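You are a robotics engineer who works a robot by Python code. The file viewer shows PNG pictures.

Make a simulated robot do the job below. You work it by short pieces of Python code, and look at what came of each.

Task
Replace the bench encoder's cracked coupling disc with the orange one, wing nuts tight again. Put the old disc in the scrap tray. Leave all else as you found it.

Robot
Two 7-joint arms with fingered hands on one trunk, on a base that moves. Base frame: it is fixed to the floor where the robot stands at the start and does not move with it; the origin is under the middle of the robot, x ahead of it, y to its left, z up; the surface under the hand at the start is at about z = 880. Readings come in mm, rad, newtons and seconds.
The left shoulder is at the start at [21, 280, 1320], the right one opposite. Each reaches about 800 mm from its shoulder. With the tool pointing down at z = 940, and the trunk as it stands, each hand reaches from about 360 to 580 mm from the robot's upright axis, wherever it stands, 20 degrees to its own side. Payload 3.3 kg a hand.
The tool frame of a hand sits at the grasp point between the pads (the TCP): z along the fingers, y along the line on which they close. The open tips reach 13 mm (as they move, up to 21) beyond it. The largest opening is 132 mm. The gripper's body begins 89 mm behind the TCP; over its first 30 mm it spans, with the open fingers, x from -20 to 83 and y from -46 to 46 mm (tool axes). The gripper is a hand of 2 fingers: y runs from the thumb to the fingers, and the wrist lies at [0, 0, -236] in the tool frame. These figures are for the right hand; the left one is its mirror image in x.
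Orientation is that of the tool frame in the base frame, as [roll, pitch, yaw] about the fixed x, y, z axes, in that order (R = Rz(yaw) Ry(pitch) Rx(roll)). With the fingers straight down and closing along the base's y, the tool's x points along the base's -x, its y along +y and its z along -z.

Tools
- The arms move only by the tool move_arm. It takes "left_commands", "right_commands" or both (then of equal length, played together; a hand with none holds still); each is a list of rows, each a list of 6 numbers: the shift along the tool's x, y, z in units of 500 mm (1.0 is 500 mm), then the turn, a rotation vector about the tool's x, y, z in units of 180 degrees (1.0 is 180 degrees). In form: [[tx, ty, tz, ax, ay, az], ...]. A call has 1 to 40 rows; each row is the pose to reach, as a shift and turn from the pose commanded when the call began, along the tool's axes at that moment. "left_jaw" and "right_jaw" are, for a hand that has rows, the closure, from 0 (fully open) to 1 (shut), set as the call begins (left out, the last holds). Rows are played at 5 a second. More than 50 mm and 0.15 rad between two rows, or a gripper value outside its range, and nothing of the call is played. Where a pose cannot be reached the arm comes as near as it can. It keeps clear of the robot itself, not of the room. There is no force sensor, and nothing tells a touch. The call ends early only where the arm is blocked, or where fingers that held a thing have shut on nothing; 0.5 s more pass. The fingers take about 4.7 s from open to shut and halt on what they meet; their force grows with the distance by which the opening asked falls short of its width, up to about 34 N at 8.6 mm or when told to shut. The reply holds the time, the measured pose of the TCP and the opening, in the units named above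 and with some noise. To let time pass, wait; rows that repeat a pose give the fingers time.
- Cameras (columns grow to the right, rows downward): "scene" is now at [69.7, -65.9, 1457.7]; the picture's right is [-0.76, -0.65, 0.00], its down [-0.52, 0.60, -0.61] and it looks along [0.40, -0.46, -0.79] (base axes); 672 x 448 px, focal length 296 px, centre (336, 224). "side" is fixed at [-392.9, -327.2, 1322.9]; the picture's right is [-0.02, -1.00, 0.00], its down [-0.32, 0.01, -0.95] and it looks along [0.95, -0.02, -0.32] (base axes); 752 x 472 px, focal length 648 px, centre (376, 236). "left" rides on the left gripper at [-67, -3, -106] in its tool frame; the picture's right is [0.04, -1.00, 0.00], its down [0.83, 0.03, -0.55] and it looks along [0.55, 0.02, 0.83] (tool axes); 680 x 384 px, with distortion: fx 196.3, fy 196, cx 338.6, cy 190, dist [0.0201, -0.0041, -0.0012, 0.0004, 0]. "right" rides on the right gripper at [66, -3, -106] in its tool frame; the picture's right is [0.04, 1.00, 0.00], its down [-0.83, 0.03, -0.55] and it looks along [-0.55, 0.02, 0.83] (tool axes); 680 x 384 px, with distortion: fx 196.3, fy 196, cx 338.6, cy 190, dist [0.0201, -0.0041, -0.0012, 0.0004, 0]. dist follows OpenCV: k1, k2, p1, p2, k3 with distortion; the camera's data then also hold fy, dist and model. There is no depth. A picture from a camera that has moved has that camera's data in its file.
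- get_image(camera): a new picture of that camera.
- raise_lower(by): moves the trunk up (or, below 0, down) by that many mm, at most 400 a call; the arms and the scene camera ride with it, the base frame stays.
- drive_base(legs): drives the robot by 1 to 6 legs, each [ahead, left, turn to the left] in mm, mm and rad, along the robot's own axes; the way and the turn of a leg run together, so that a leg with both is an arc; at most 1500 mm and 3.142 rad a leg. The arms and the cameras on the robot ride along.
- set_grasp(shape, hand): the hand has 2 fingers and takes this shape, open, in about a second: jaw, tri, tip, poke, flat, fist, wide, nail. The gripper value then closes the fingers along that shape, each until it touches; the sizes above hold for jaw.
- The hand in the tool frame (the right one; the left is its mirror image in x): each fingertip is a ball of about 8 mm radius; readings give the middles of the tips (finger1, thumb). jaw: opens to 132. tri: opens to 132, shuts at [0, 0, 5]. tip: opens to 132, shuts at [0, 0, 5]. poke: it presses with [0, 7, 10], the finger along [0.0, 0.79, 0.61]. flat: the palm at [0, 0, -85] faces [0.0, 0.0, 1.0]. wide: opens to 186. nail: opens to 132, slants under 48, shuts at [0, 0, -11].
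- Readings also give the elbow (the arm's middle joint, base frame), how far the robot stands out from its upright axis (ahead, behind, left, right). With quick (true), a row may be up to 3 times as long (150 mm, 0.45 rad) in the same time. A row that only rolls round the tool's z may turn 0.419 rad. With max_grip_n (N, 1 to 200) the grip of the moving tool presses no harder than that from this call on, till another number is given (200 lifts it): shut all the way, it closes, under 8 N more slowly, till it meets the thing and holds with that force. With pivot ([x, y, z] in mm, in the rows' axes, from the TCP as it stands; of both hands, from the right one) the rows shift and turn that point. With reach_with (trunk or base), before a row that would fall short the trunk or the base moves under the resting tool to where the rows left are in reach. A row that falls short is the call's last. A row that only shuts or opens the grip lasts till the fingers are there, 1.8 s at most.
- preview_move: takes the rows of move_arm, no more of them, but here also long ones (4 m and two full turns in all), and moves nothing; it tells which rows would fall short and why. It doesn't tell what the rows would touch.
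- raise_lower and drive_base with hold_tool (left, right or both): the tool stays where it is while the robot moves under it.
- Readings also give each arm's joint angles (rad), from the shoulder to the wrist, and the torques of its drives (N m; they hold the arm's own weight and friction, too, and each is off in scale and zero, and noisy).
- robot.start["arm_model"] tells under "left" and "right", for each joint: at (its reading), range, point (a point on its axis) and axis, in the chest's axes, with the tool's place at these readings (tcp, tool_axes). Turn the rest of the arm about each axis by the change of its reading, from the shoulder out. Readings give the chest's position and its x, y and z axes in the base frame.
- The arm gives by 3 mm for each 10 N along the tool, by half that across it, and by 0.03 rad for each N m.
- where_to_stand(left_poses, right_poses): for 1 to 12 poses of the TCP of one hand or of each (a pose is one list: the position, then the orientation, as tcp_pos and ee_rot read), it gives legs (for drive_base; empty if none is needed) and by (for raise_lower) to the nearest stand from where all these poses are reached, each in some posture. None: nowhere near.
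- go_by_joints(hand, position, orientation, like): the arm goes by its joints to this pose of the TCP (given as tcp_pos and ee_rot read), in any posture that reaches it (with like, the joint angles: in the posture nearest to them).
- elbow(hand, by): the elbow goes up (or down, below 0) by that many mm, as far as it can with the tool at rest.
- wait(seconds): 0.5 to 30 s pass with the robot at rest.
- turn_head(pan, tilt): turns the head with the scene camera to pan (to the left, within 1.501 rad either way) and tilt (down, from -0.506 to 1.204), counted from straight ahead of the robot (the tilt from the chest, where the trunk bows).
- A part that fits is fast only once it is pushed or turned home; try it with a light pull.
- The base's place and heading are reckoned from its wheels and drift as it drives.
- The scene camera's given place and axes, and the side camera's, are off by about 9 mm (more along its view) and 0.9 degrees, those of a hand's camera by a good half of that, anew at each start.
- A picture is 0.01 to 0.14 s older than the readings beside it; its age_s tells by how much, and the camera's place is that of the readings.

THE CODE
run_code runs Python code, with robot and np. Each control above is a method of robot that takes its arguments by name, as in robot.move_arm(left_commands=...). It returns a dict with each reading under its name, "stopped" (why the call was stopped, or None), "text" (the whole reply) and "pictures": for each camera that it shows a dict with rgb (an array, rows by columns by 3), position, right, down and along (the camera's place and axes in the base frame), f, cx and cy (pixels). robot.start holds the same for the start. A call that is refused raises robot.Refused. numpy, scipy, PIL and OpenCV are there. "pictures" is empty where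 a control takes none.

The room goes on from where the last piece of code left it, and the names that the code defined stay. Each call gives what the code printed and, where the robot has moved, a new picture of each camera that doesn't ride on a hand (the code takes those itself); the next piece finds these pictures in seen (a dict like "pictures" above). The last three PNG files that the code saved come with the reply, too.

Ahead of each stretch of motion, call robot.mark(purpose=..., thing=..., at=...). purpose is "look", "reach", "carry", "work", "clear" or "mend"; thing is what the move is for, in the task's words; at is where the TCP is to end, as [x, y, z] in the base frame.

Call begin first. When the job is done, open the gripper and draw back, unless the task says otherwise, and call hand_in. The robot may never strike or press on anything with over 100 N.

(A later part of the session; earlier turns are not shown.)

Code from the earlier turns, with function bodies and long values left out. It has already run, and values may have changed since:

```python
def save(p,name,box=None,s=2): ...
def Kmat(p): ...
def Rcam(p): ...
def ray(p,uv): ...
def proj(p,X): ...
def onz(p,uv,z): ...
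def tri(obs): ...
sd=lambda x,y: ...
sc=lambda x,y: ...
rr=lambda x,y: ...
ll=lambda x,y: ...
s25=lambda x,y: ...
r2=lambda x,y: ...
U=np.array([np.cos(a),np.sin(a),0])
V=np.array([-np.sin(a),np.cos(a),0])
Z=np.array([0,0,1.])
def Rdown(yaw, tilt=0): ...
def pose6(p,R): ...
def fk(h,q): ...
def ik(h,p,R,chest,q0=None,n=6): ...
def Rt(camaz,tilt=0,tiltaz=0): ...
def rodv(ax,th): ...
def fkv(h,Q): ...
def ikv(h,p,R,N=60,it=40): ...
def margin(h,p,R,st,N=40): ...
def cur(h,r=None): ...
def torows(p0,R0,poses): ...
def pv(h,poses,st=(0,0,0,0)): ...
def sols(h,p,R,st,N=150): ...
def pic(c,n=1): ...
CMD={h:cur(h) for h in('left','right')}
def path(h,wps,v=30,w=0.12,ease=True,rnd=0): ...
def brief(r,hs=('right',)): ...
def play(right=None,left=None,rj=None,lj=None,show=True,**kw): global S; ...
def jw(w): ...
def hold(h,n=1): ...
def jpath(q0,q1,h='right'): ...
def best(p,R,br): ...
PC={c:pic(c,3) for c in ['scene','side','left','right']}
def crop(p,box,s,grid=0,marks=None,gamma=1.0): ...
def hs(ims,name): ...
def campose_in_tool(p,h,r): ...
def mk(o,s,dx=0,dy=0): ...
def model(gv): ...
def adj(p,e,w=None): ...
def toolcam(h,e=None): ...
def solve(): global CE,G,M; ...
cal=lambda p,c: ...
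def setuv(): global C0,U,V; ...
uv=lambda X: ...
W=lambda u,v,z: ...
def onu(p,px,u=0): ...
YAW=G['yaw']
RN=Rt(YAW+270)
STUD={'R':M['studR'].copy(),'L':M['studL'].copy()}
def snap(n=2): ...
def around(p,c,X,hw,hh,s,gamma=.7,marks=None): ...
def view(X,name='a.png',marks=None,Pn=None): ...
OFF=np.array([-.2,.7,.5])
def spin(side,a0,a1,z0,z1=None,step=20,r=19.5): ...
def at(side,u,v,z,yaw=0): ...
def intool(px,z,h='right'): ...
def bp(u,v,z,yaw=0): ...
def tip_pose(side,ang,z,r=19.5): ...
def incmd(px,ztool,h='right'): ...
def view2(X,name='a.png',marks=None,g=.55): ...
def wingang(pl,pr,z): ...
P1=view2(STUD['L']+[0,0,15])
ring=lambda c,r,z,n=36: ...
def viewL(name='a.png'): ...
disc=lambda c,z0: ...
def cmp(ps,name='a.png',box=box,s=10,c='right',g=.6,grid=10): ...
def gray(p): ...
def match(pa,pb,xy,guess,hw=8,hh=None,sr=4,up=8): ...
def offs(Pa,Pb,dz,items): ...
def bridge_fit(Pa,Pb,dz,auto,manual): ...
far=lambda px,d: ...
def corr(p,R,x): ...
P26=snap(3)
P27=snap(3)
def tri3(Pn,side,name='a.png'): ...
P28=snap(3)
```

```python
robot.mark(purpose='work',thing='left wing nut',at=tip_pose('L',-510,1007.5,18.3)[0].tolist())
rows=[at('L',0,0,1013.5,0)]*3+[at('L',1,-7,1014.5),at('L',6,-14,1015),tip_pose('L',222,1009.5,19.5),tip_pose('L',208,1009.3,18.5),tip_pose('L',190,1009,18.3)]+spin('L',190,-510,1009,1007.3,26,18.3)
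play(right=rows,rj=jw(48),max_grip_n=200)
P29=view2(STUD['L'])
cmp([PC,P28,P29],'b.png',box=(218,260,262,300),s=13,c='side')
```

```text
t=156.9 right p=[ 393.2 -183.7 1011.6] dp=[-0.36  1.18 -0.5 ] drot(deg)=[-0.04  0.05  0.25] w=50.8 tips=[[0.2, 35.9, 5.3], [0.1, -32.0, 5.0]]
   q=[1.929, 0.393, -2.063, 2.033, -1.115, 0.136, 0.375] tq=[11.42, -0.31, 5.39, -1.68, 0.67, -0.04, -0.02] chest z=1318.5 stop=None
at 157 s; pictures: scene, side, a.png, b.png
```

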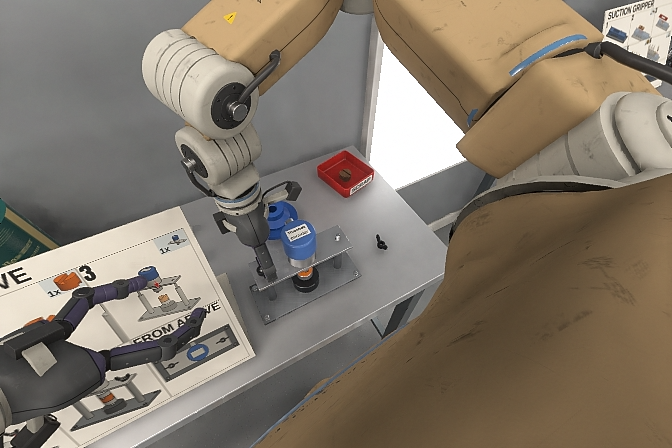

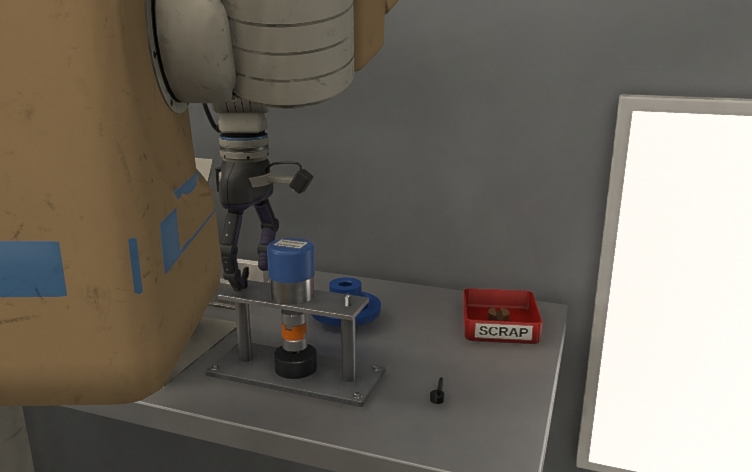

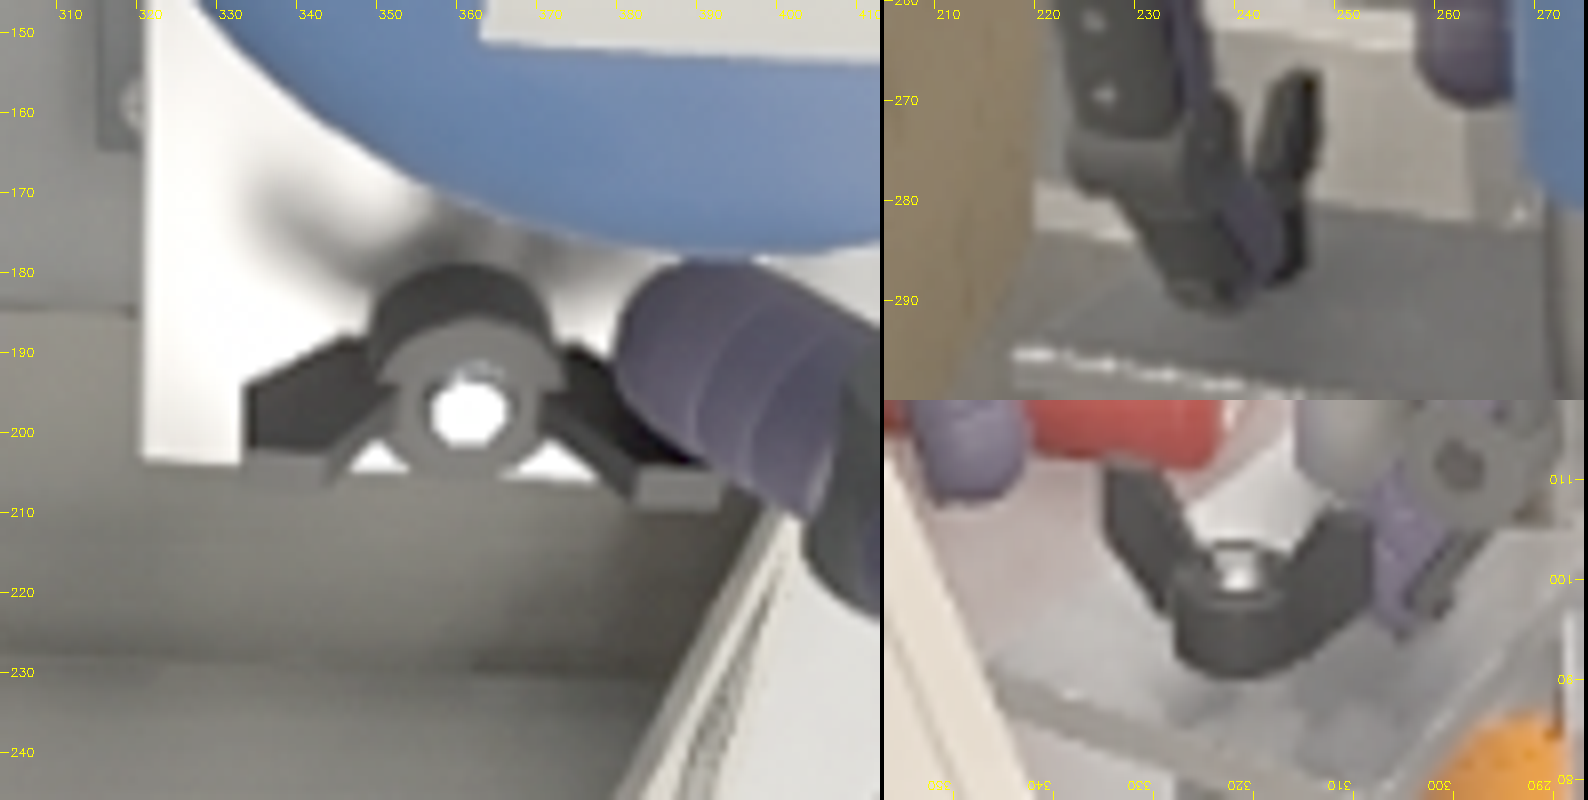

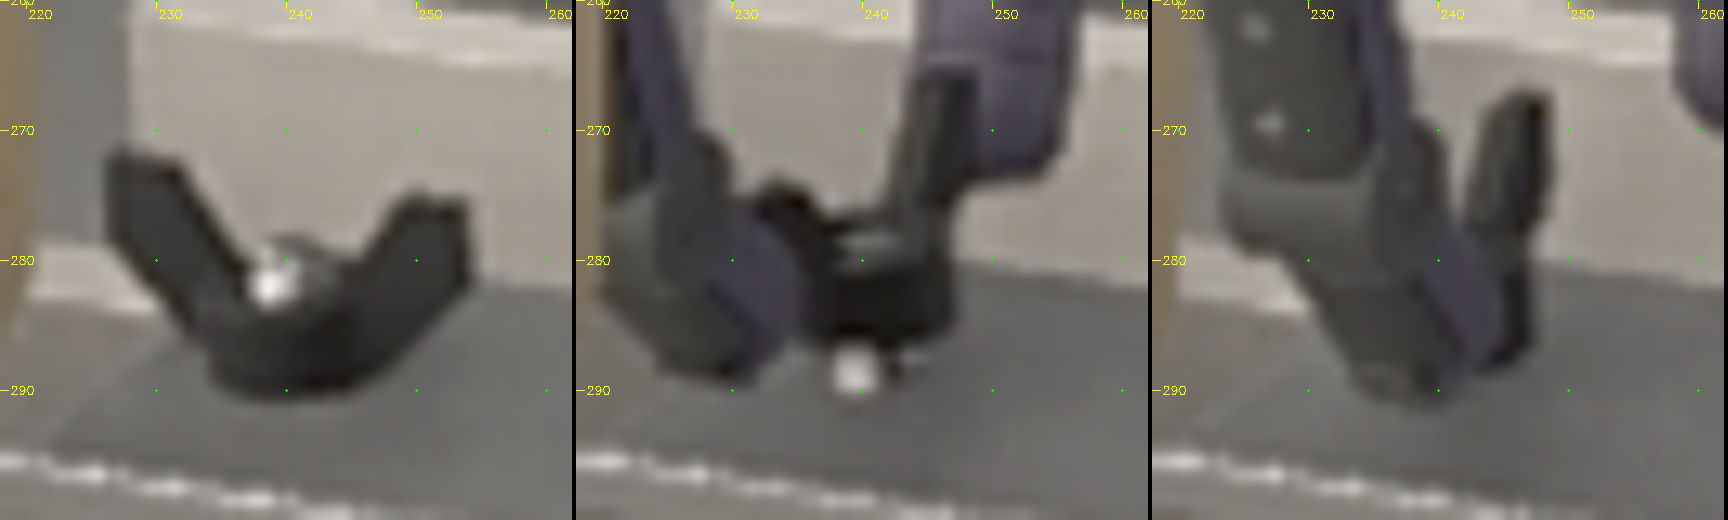

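```python
robot.mark(purpose='work',thing='left wing nut',at=tip_pose('L',-1320,1005,18.3)[0].tolist())
play(right=spin('L',-510,-1320,1007.3,1005,26,18.3))
P30=view2(STUD['L']); P30['side']=pic('side',6)
cmp([PC,P30],'b.png',box=(218,260,262,300),s=16,c='side')
for xy in [(251,277),(242,289),(229,273)]: print(match(PC['side'],P30['side'],xy,xy,3,sr=3,up=16))
print(match(PC['side'],P28['side'],(244,289),(244,285),3,sr=2,up=16), match(P28['side'],P29['side'],(246,266),(246,268),3,sr=2,up=16))
```

```text
t=163.9 right p=[ 409.7 -162.7 1008.3] dp=[ 1.1   1.12 -1.5 ] drot(deg)=[0.09 0.07 0.19] w=48.7 tips=[[0.1, 31.9, 4.6], [0.1, -32.0, 5.0]]
   q=[1.911, 0.309, -2.063, 1.918, -1.103, 0.171, 0.356] tq=[12.98, 0.64, 4.66, -1.08, -0.31, -0.11, -0.06] chest z=1317.3 stop=None
(array([250.75, 274.  ]), 0.7568767070770264)
(array([241.  , 289.19]), 0.9938499331474304)
(array([228.06, 276.  ]), 0.8078789114952087)
(array([243.88, 285.  ]), 0.880338191986084) (array([245.25, 270.  ]), 0.8587568998336792)
at 164 s; pictures: scene, side, a.png, b.png
```

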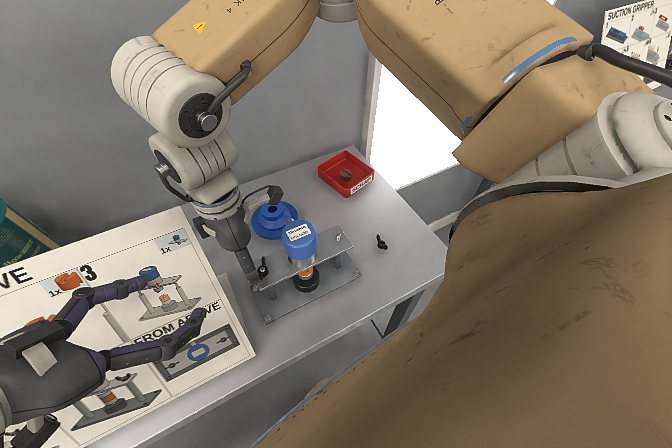

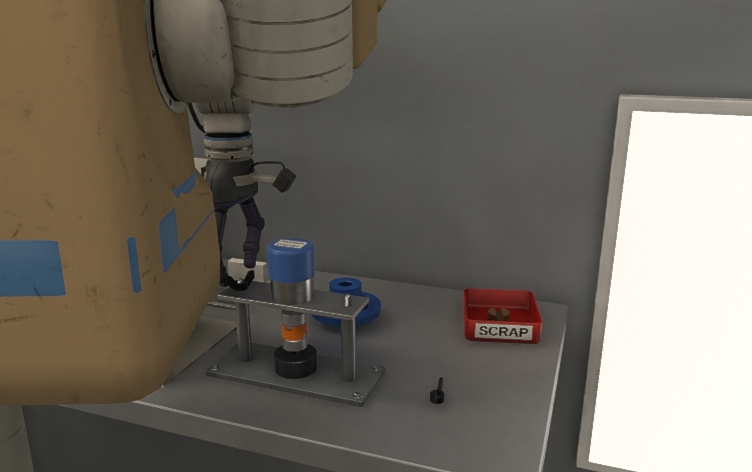

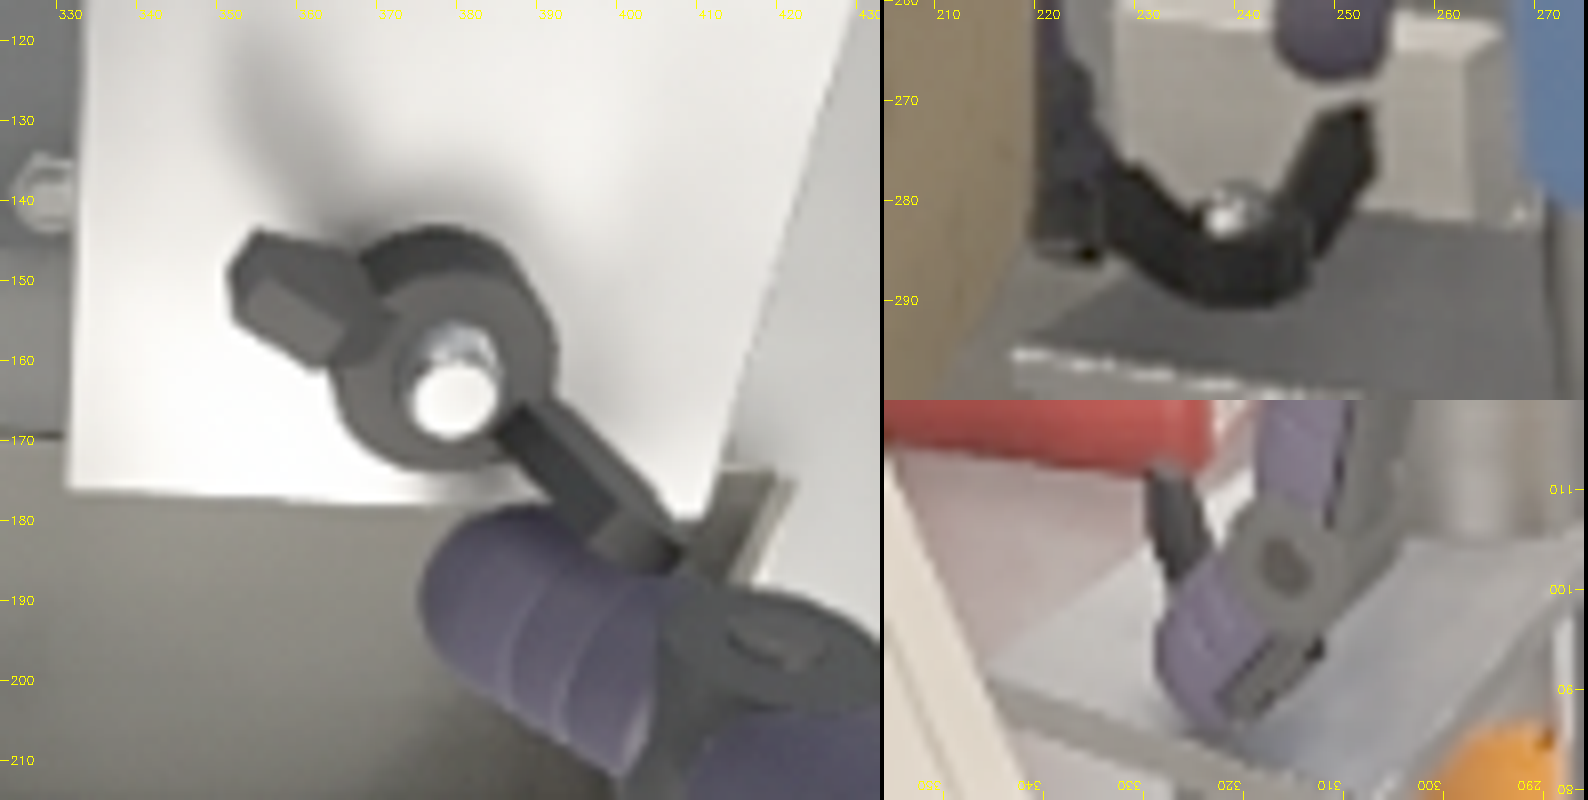

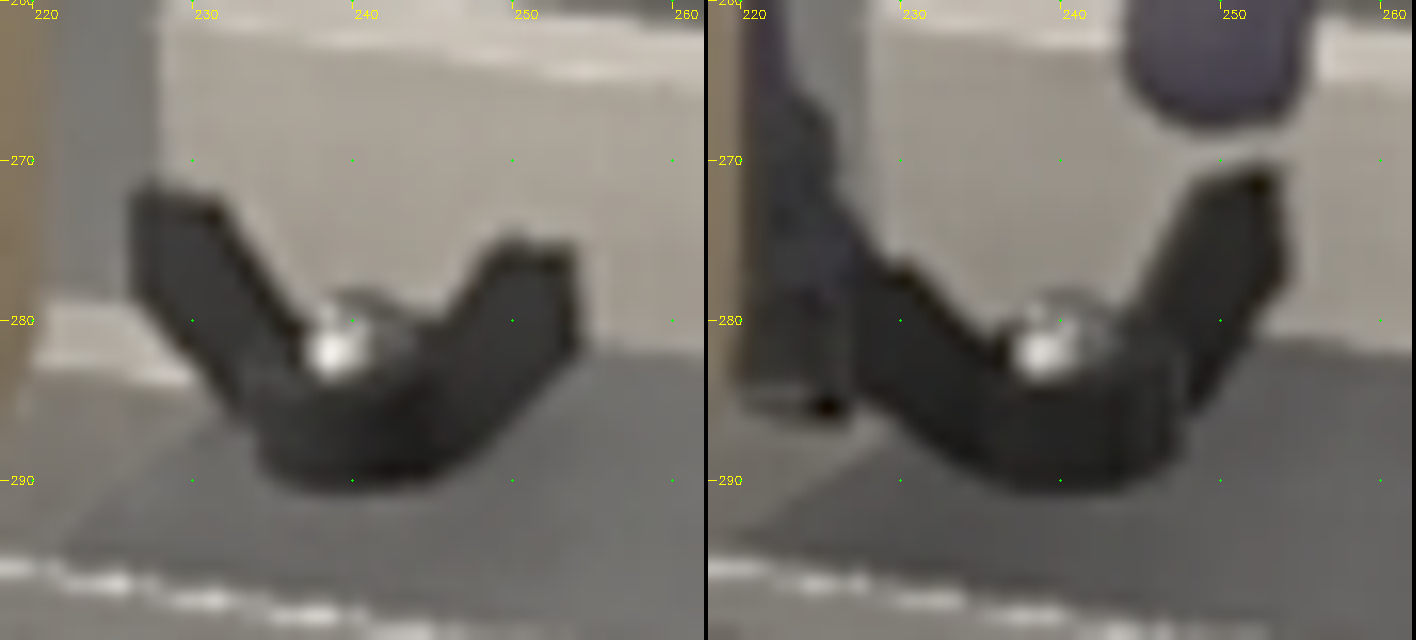

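```python
wa=wingang((353.2,152),(405.8,185.7),-1.7); print(wa, incmd((379.8,164.8),7)+OFF, STUD['L'])
y0=wa[0]+47
robot.mark(purpose='reach',thing='left wing nut',at=at('L',0,0,1006.3)[0].tolist())
p0=CMD['right'][0]
rows=[(p0+2*V+6*Z,RN),(p0+2*V+16*Z,RN),at('L',18,12,1029,y0*.3),at('L',8,4,1029,y0*.7),at('L',0,0,1025,y0),at('L',0,0,1016,y0),at('L',0,0,1009,y0),at('L',0,0,1006.5,y0)]
play(right=rows,rj=jw(26))
P31=view2(STUD['L'])
```

```text
(np.float64(-30.998565507790993), array([18.23, 23.93, -1.7 ]), np.float64(39.45490488378462)) [ 378.95 -170.42 1003.3 ] [ 381.63 -170.01 1001.4 ]
t=165.8 right p=[ 381.  -170.6 1005.4] dp=[-0.83  0.11 -0.6 ] drot(deg)=[-0.05  0.1  -0.05] w=25.8 tips=[[-0.1, 21.2, 4.6], [-0.2, -20.7, 4.5]]
   q=[1.932, 0.335, -2.091, 2.061, -1.07, 0.115, 0.176] tq=[12.07, 0.02, 4.79, -1.05, 0.12, -0.05, -0.03] chest z=1319.3 stop=None
at 166 s; pictures: scene, side, a.png
```

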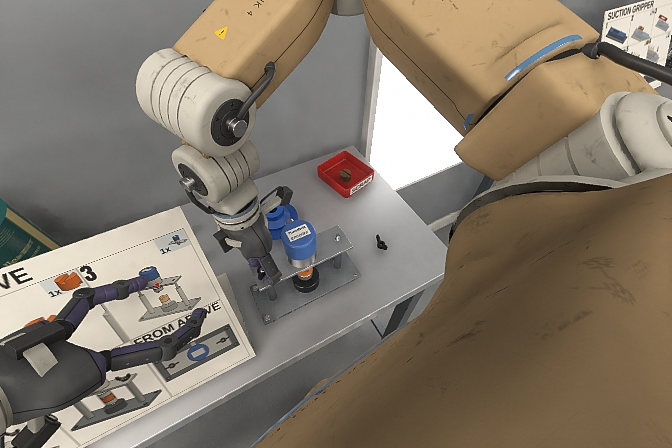

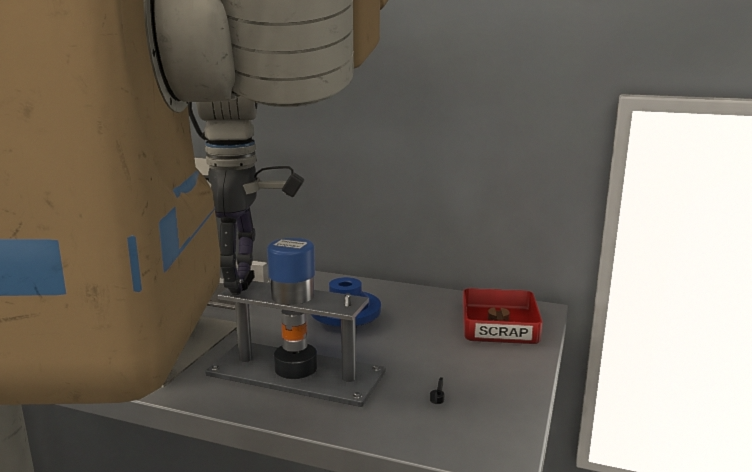

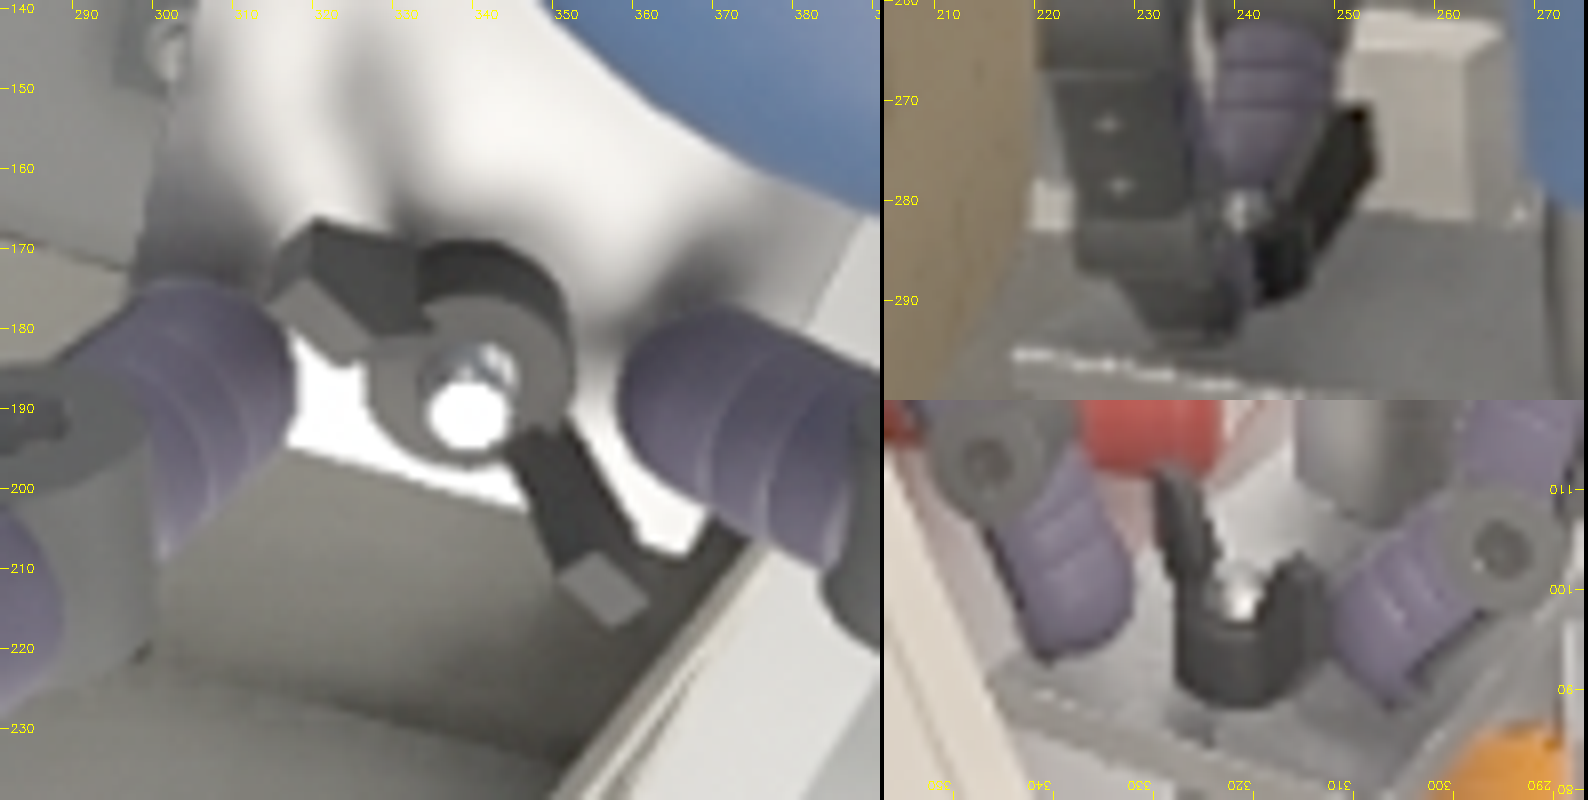

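```python
s=incmd((339.4,190.8),3.5)+OFF; print(s-STUD['L']); STUD['L'][:2]=s[:2]
robot.mark(purpose='work',thing='left wing nut',at=at('L',0,0,1006.3)[0].tolist())
play(right=[at('L',0,0,1006.3,y0)]*4+[at('L',0,0,1006.3,y0-d) for d in (4,9,14,18,22)],rj=jw(8),max_grip_n=22)
P32=view2(STUD['L'])
```

```text
[-0.81  1.03  1.6 ]
t=168.0 right p=[ 381.7 -168.8 1005. ] dp=[ 0.68  0.88 -0.8 ] drot(deg)=[0.14 0.03 0.12] w=15.1 tips=[[0.0, 13.2, 4.0], [-0.1, -13.5, 3.6]]
   q=[1.902, 0.347, -2.047, 2.061, -1.11, 0.103, 0.555] tq=[11.39, -0.02, 4.3, -0.46, -0.31, 0.65, 0.07] chest z=1319.6 stop=None
at 168 s; pictures: scene, side, a.png
```

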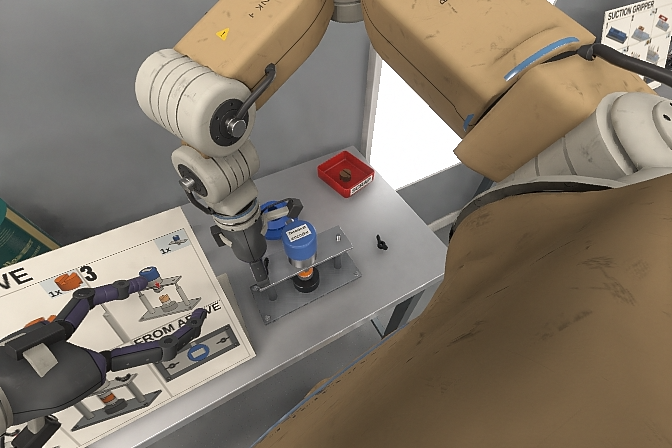

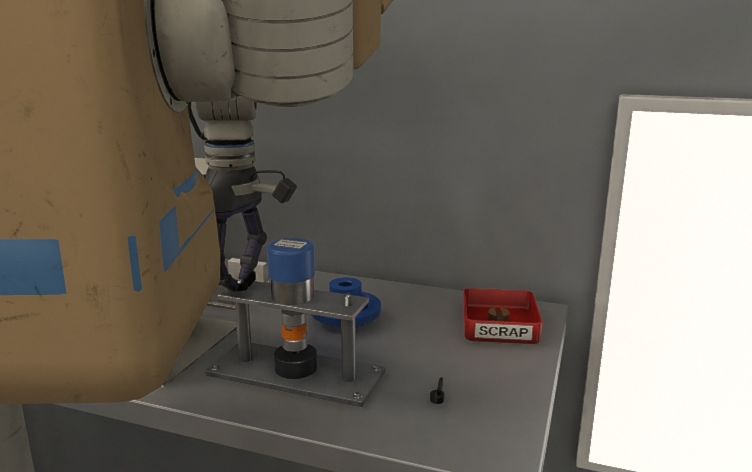

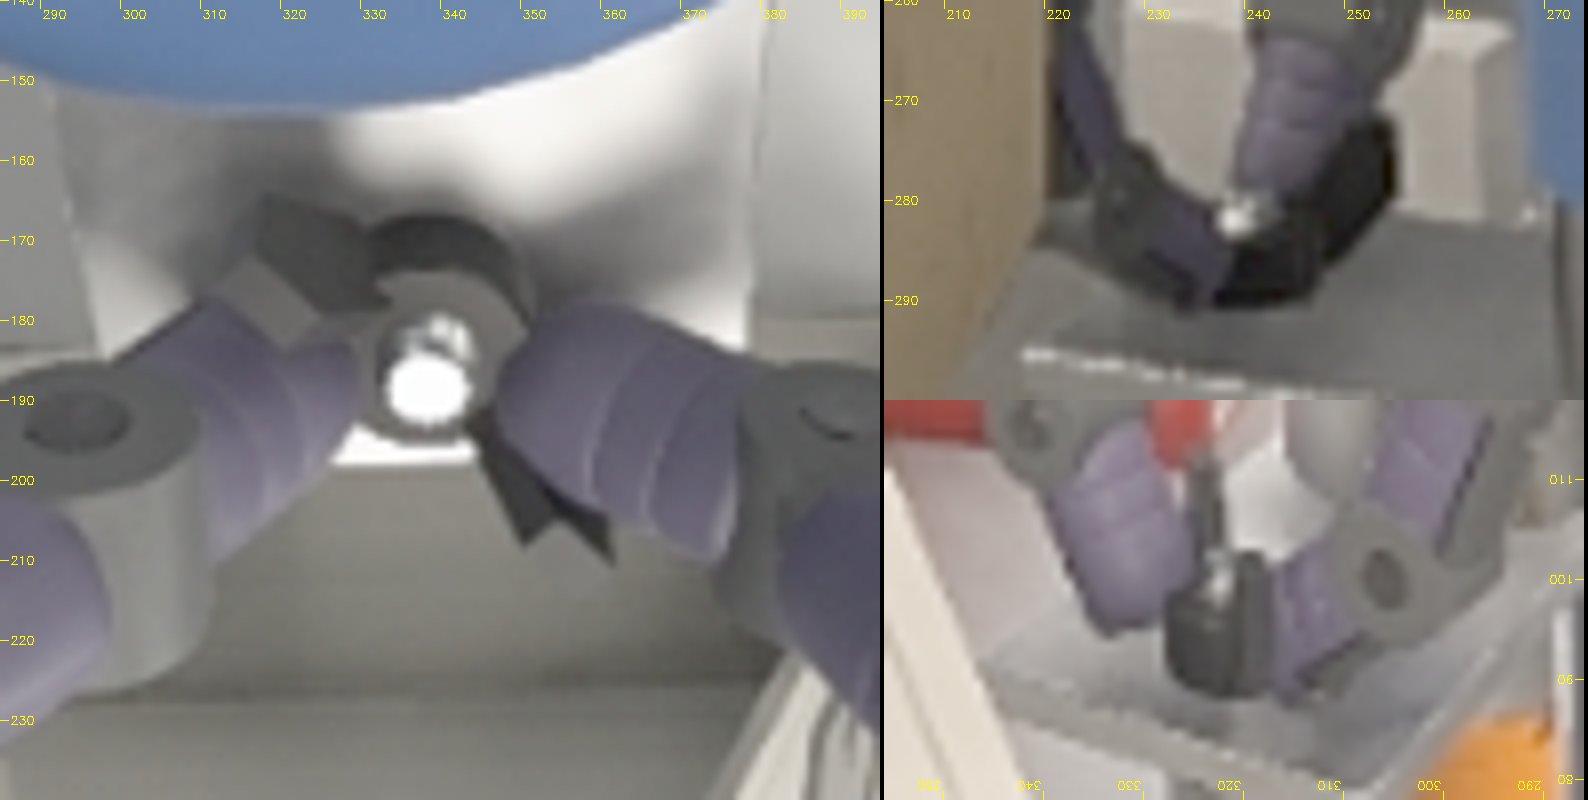

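```python
robot.mark(purpose='work',thing='left wing nut',at=at('L',0,0,1006.3)[0].tolist())
play(right=[at('L',-.2,-.2,1006.2,y) for y in (-10,-15,-20,-25,-28)])
P33=view2(STUD['L'])
```

```text
t=169.3 right p=[ 379.7 -170.7 1006.5] dp=[-1.06 -0.9   0.8 ] drot(deg)=[-0.15 -0.06  0.35] w=15.2 tips=[[-0.1, 14.3, 4.4], [-0.1, -13.5, 3.6]]
   q=[1.892, 0.351, -2.033, 2.059, -1.131, 0.099, 0.934] tq=[11.57, -0.4, 5.9, -1.42, 0.95, 0.05, 0.17] chest z=1320.0 stop=None
at 169 s; pictures: scene, side, a.png
```

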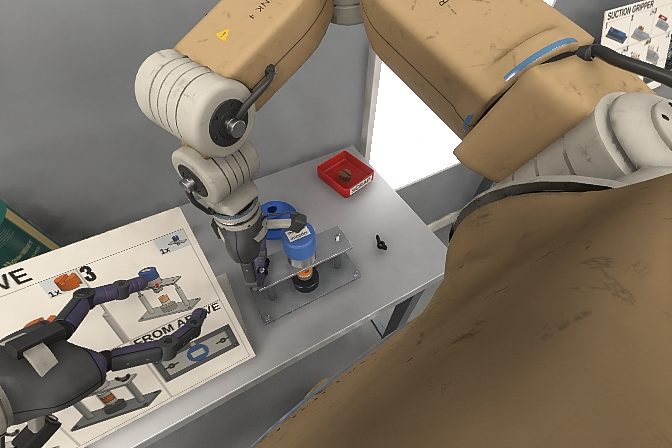

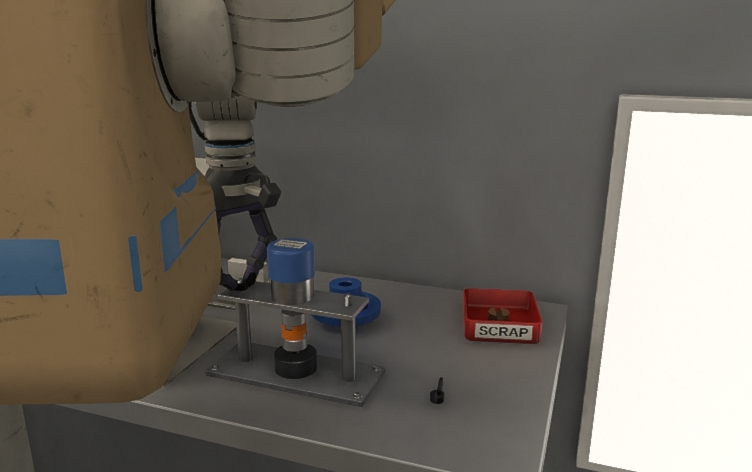

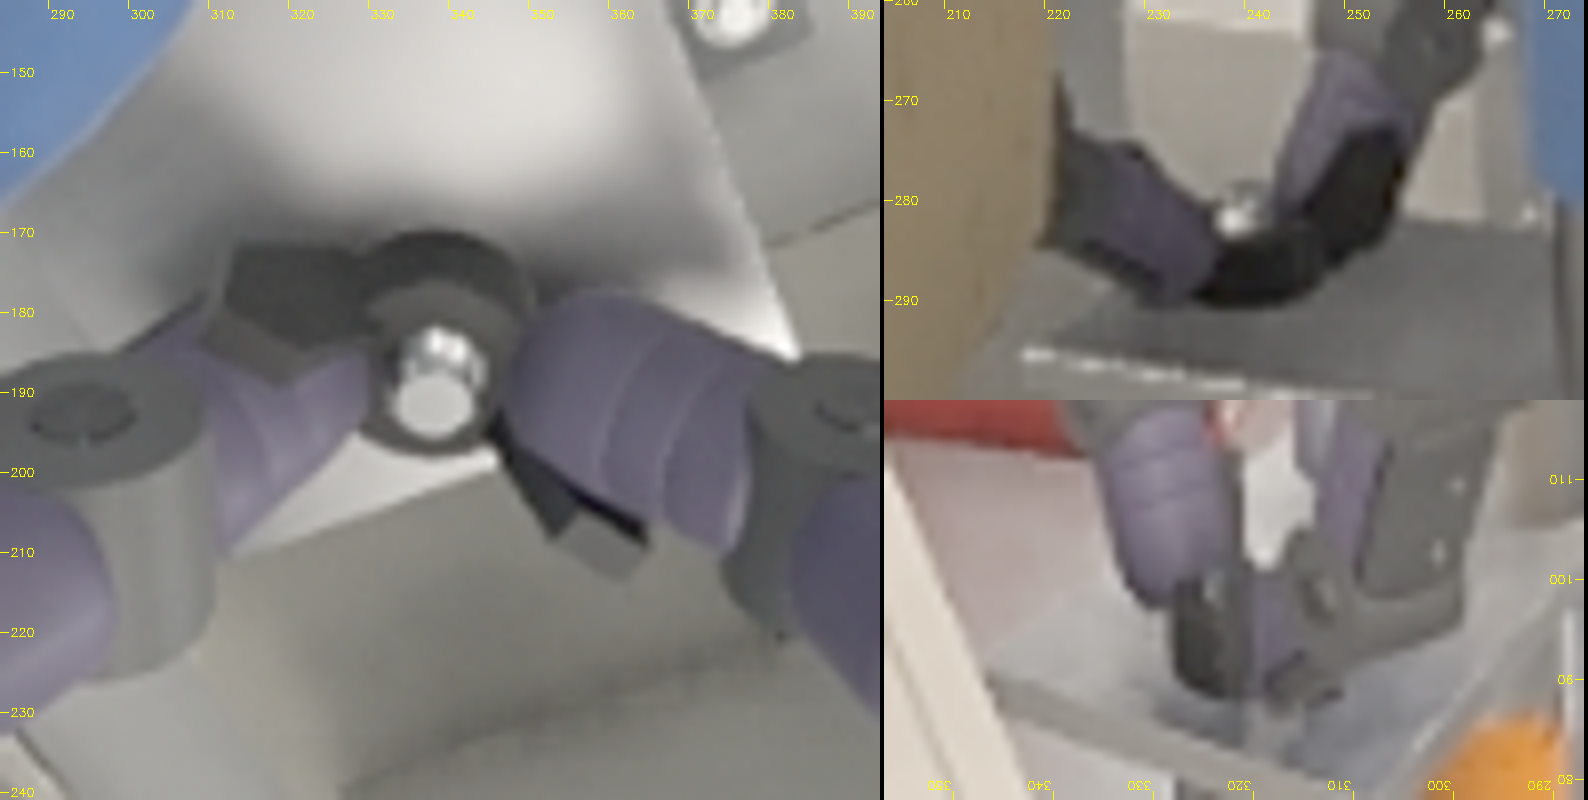

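```python
print(wingang((310.2,181.3),(363.2,211.6),-4.5)[0]-28, wingang((314.3,174),(359,212.5),-4.5)[0]+y0-22)
robot.mark(purpose='work',thing='left wing nut',at=at('L',0,0,1006.3)[0].tolist())
play(right=[at('L',-.1,0,1006.2,y) for y in (-31,-34,-37,-40)],rj=jw(4),max_grip_n=34)
P34=view2(STUD['L'])
cmp([P32,P33,P34],'b.png',box=(218,250,275,300),s=10,c='side')
```

```text
-60.53639737970658 -49.8208329440658
t=170.7 right p=[ 380.  -170.8 1006.1] dp=[-0.92 -1.15  0.4 ] drot(deg)=[-0.26  0.05  0.26] w=15.7 tips=[[0.7, 13.6, 4.3], [0.3, -12.9, 3.6]]
   q=[1.874, 0.354, -2.011, 2.053, -1.155, 0.098, 1.136] tq=[10.98, -0.77, 6.23, -1.68, 1.62, -0.07, 0.26] chest z=1319.5 stop=None
at 171 s; pictures: scene, side, a.png, b.png
```

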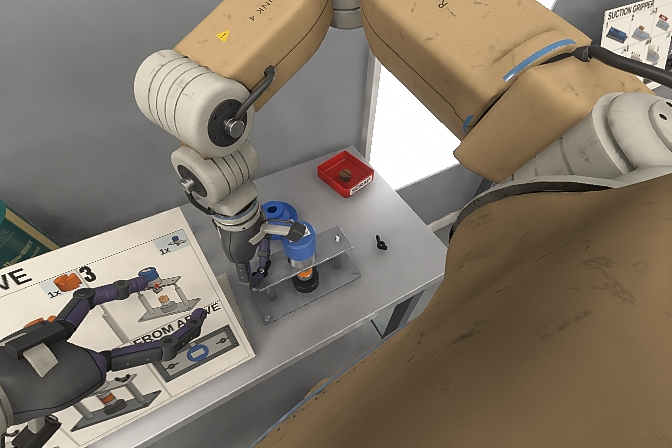

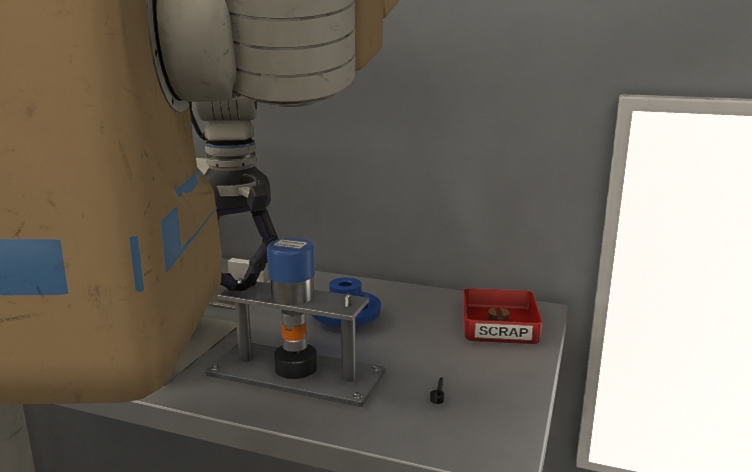

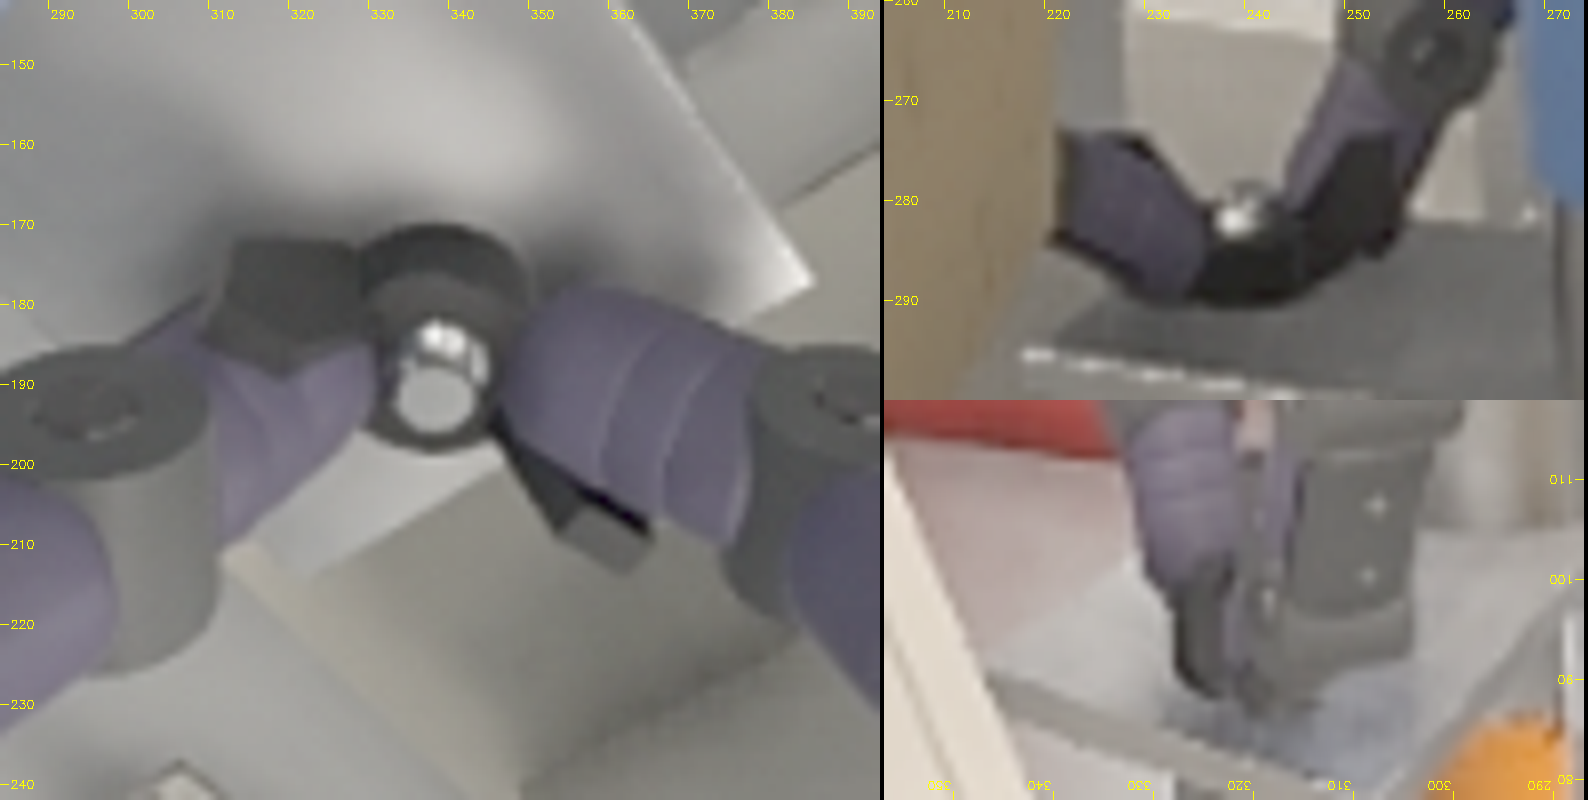

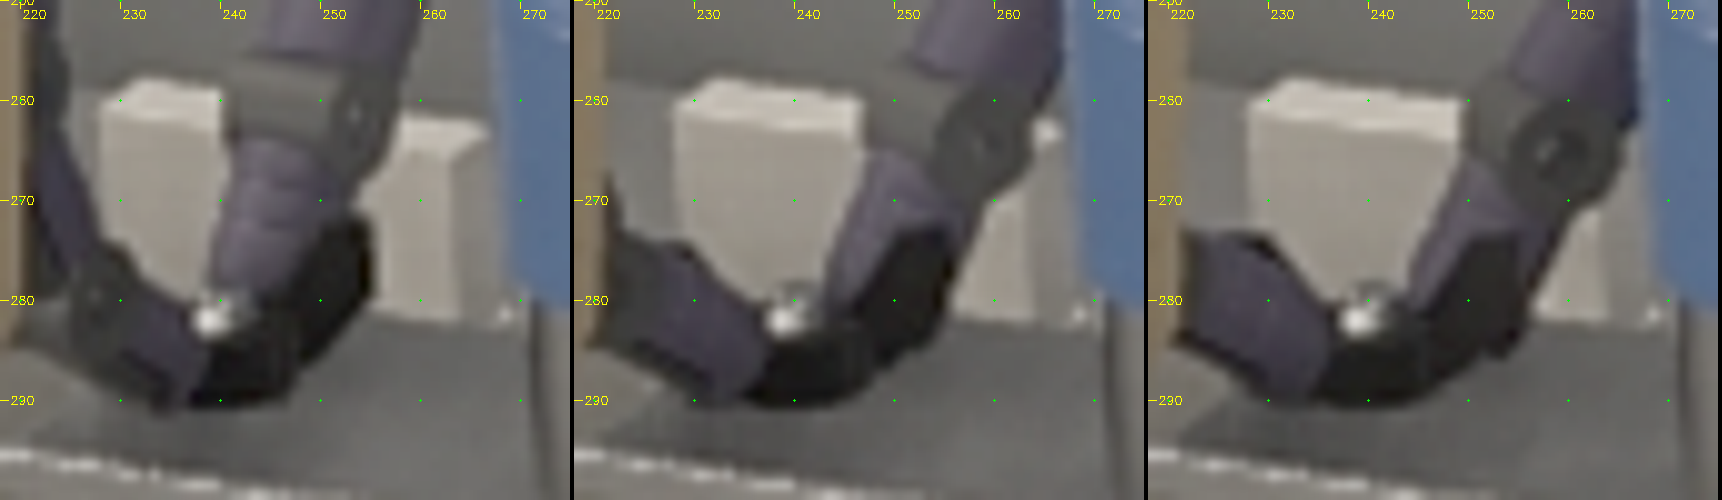

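```python
def att(side,z,yaw,tilt,u=0,v=0):
    ca=YAW+270+yaw; R=Rt(ca,tilt if side=='L' else -tilt,ca); c=STUD[side]
    return (np.array([c[0],c[1],z-4])+u*U+v*V-OFF-4*R.apply([0,0,1.]),R)
rows=[att('L',1006.2,y,t,-.2,.3) for y,t in((-43,1.5),(-47,3),(-51,4.5),(-55,6),(-58,7))]
robot.mark(purpose='work',thing='left wing nut',at=rows[-1][0].tolist())
play(right=rows)
P35=view2(STUD['L'])
cmp([PC,P34,P35],'b.png',box=(218,230,285,300),s=9,c='side'); save(P35['right'],'right.png')
```

```text
t=171.9 right p=[ 380.5 -169.8 1005. ] dp=[-0.91 -0.56 -0.67] drot(deg)=[-0.07 -0.08  1.2 ] w=15.7 tips=[[0.7, 13.6, 4.3], [0.3, -12.9, 3.6]]
   q=[1.84, 0.325, -1.99, 1.902, -1.21, 0.246, 1.325] tq=[11.86, -0.5, 6.7, -2.03, 1.38, -0.06, 0.49] chest z=1319.5 stop=None
at 172 s; pictures: scene, side, a.png, b.png, right.png
```

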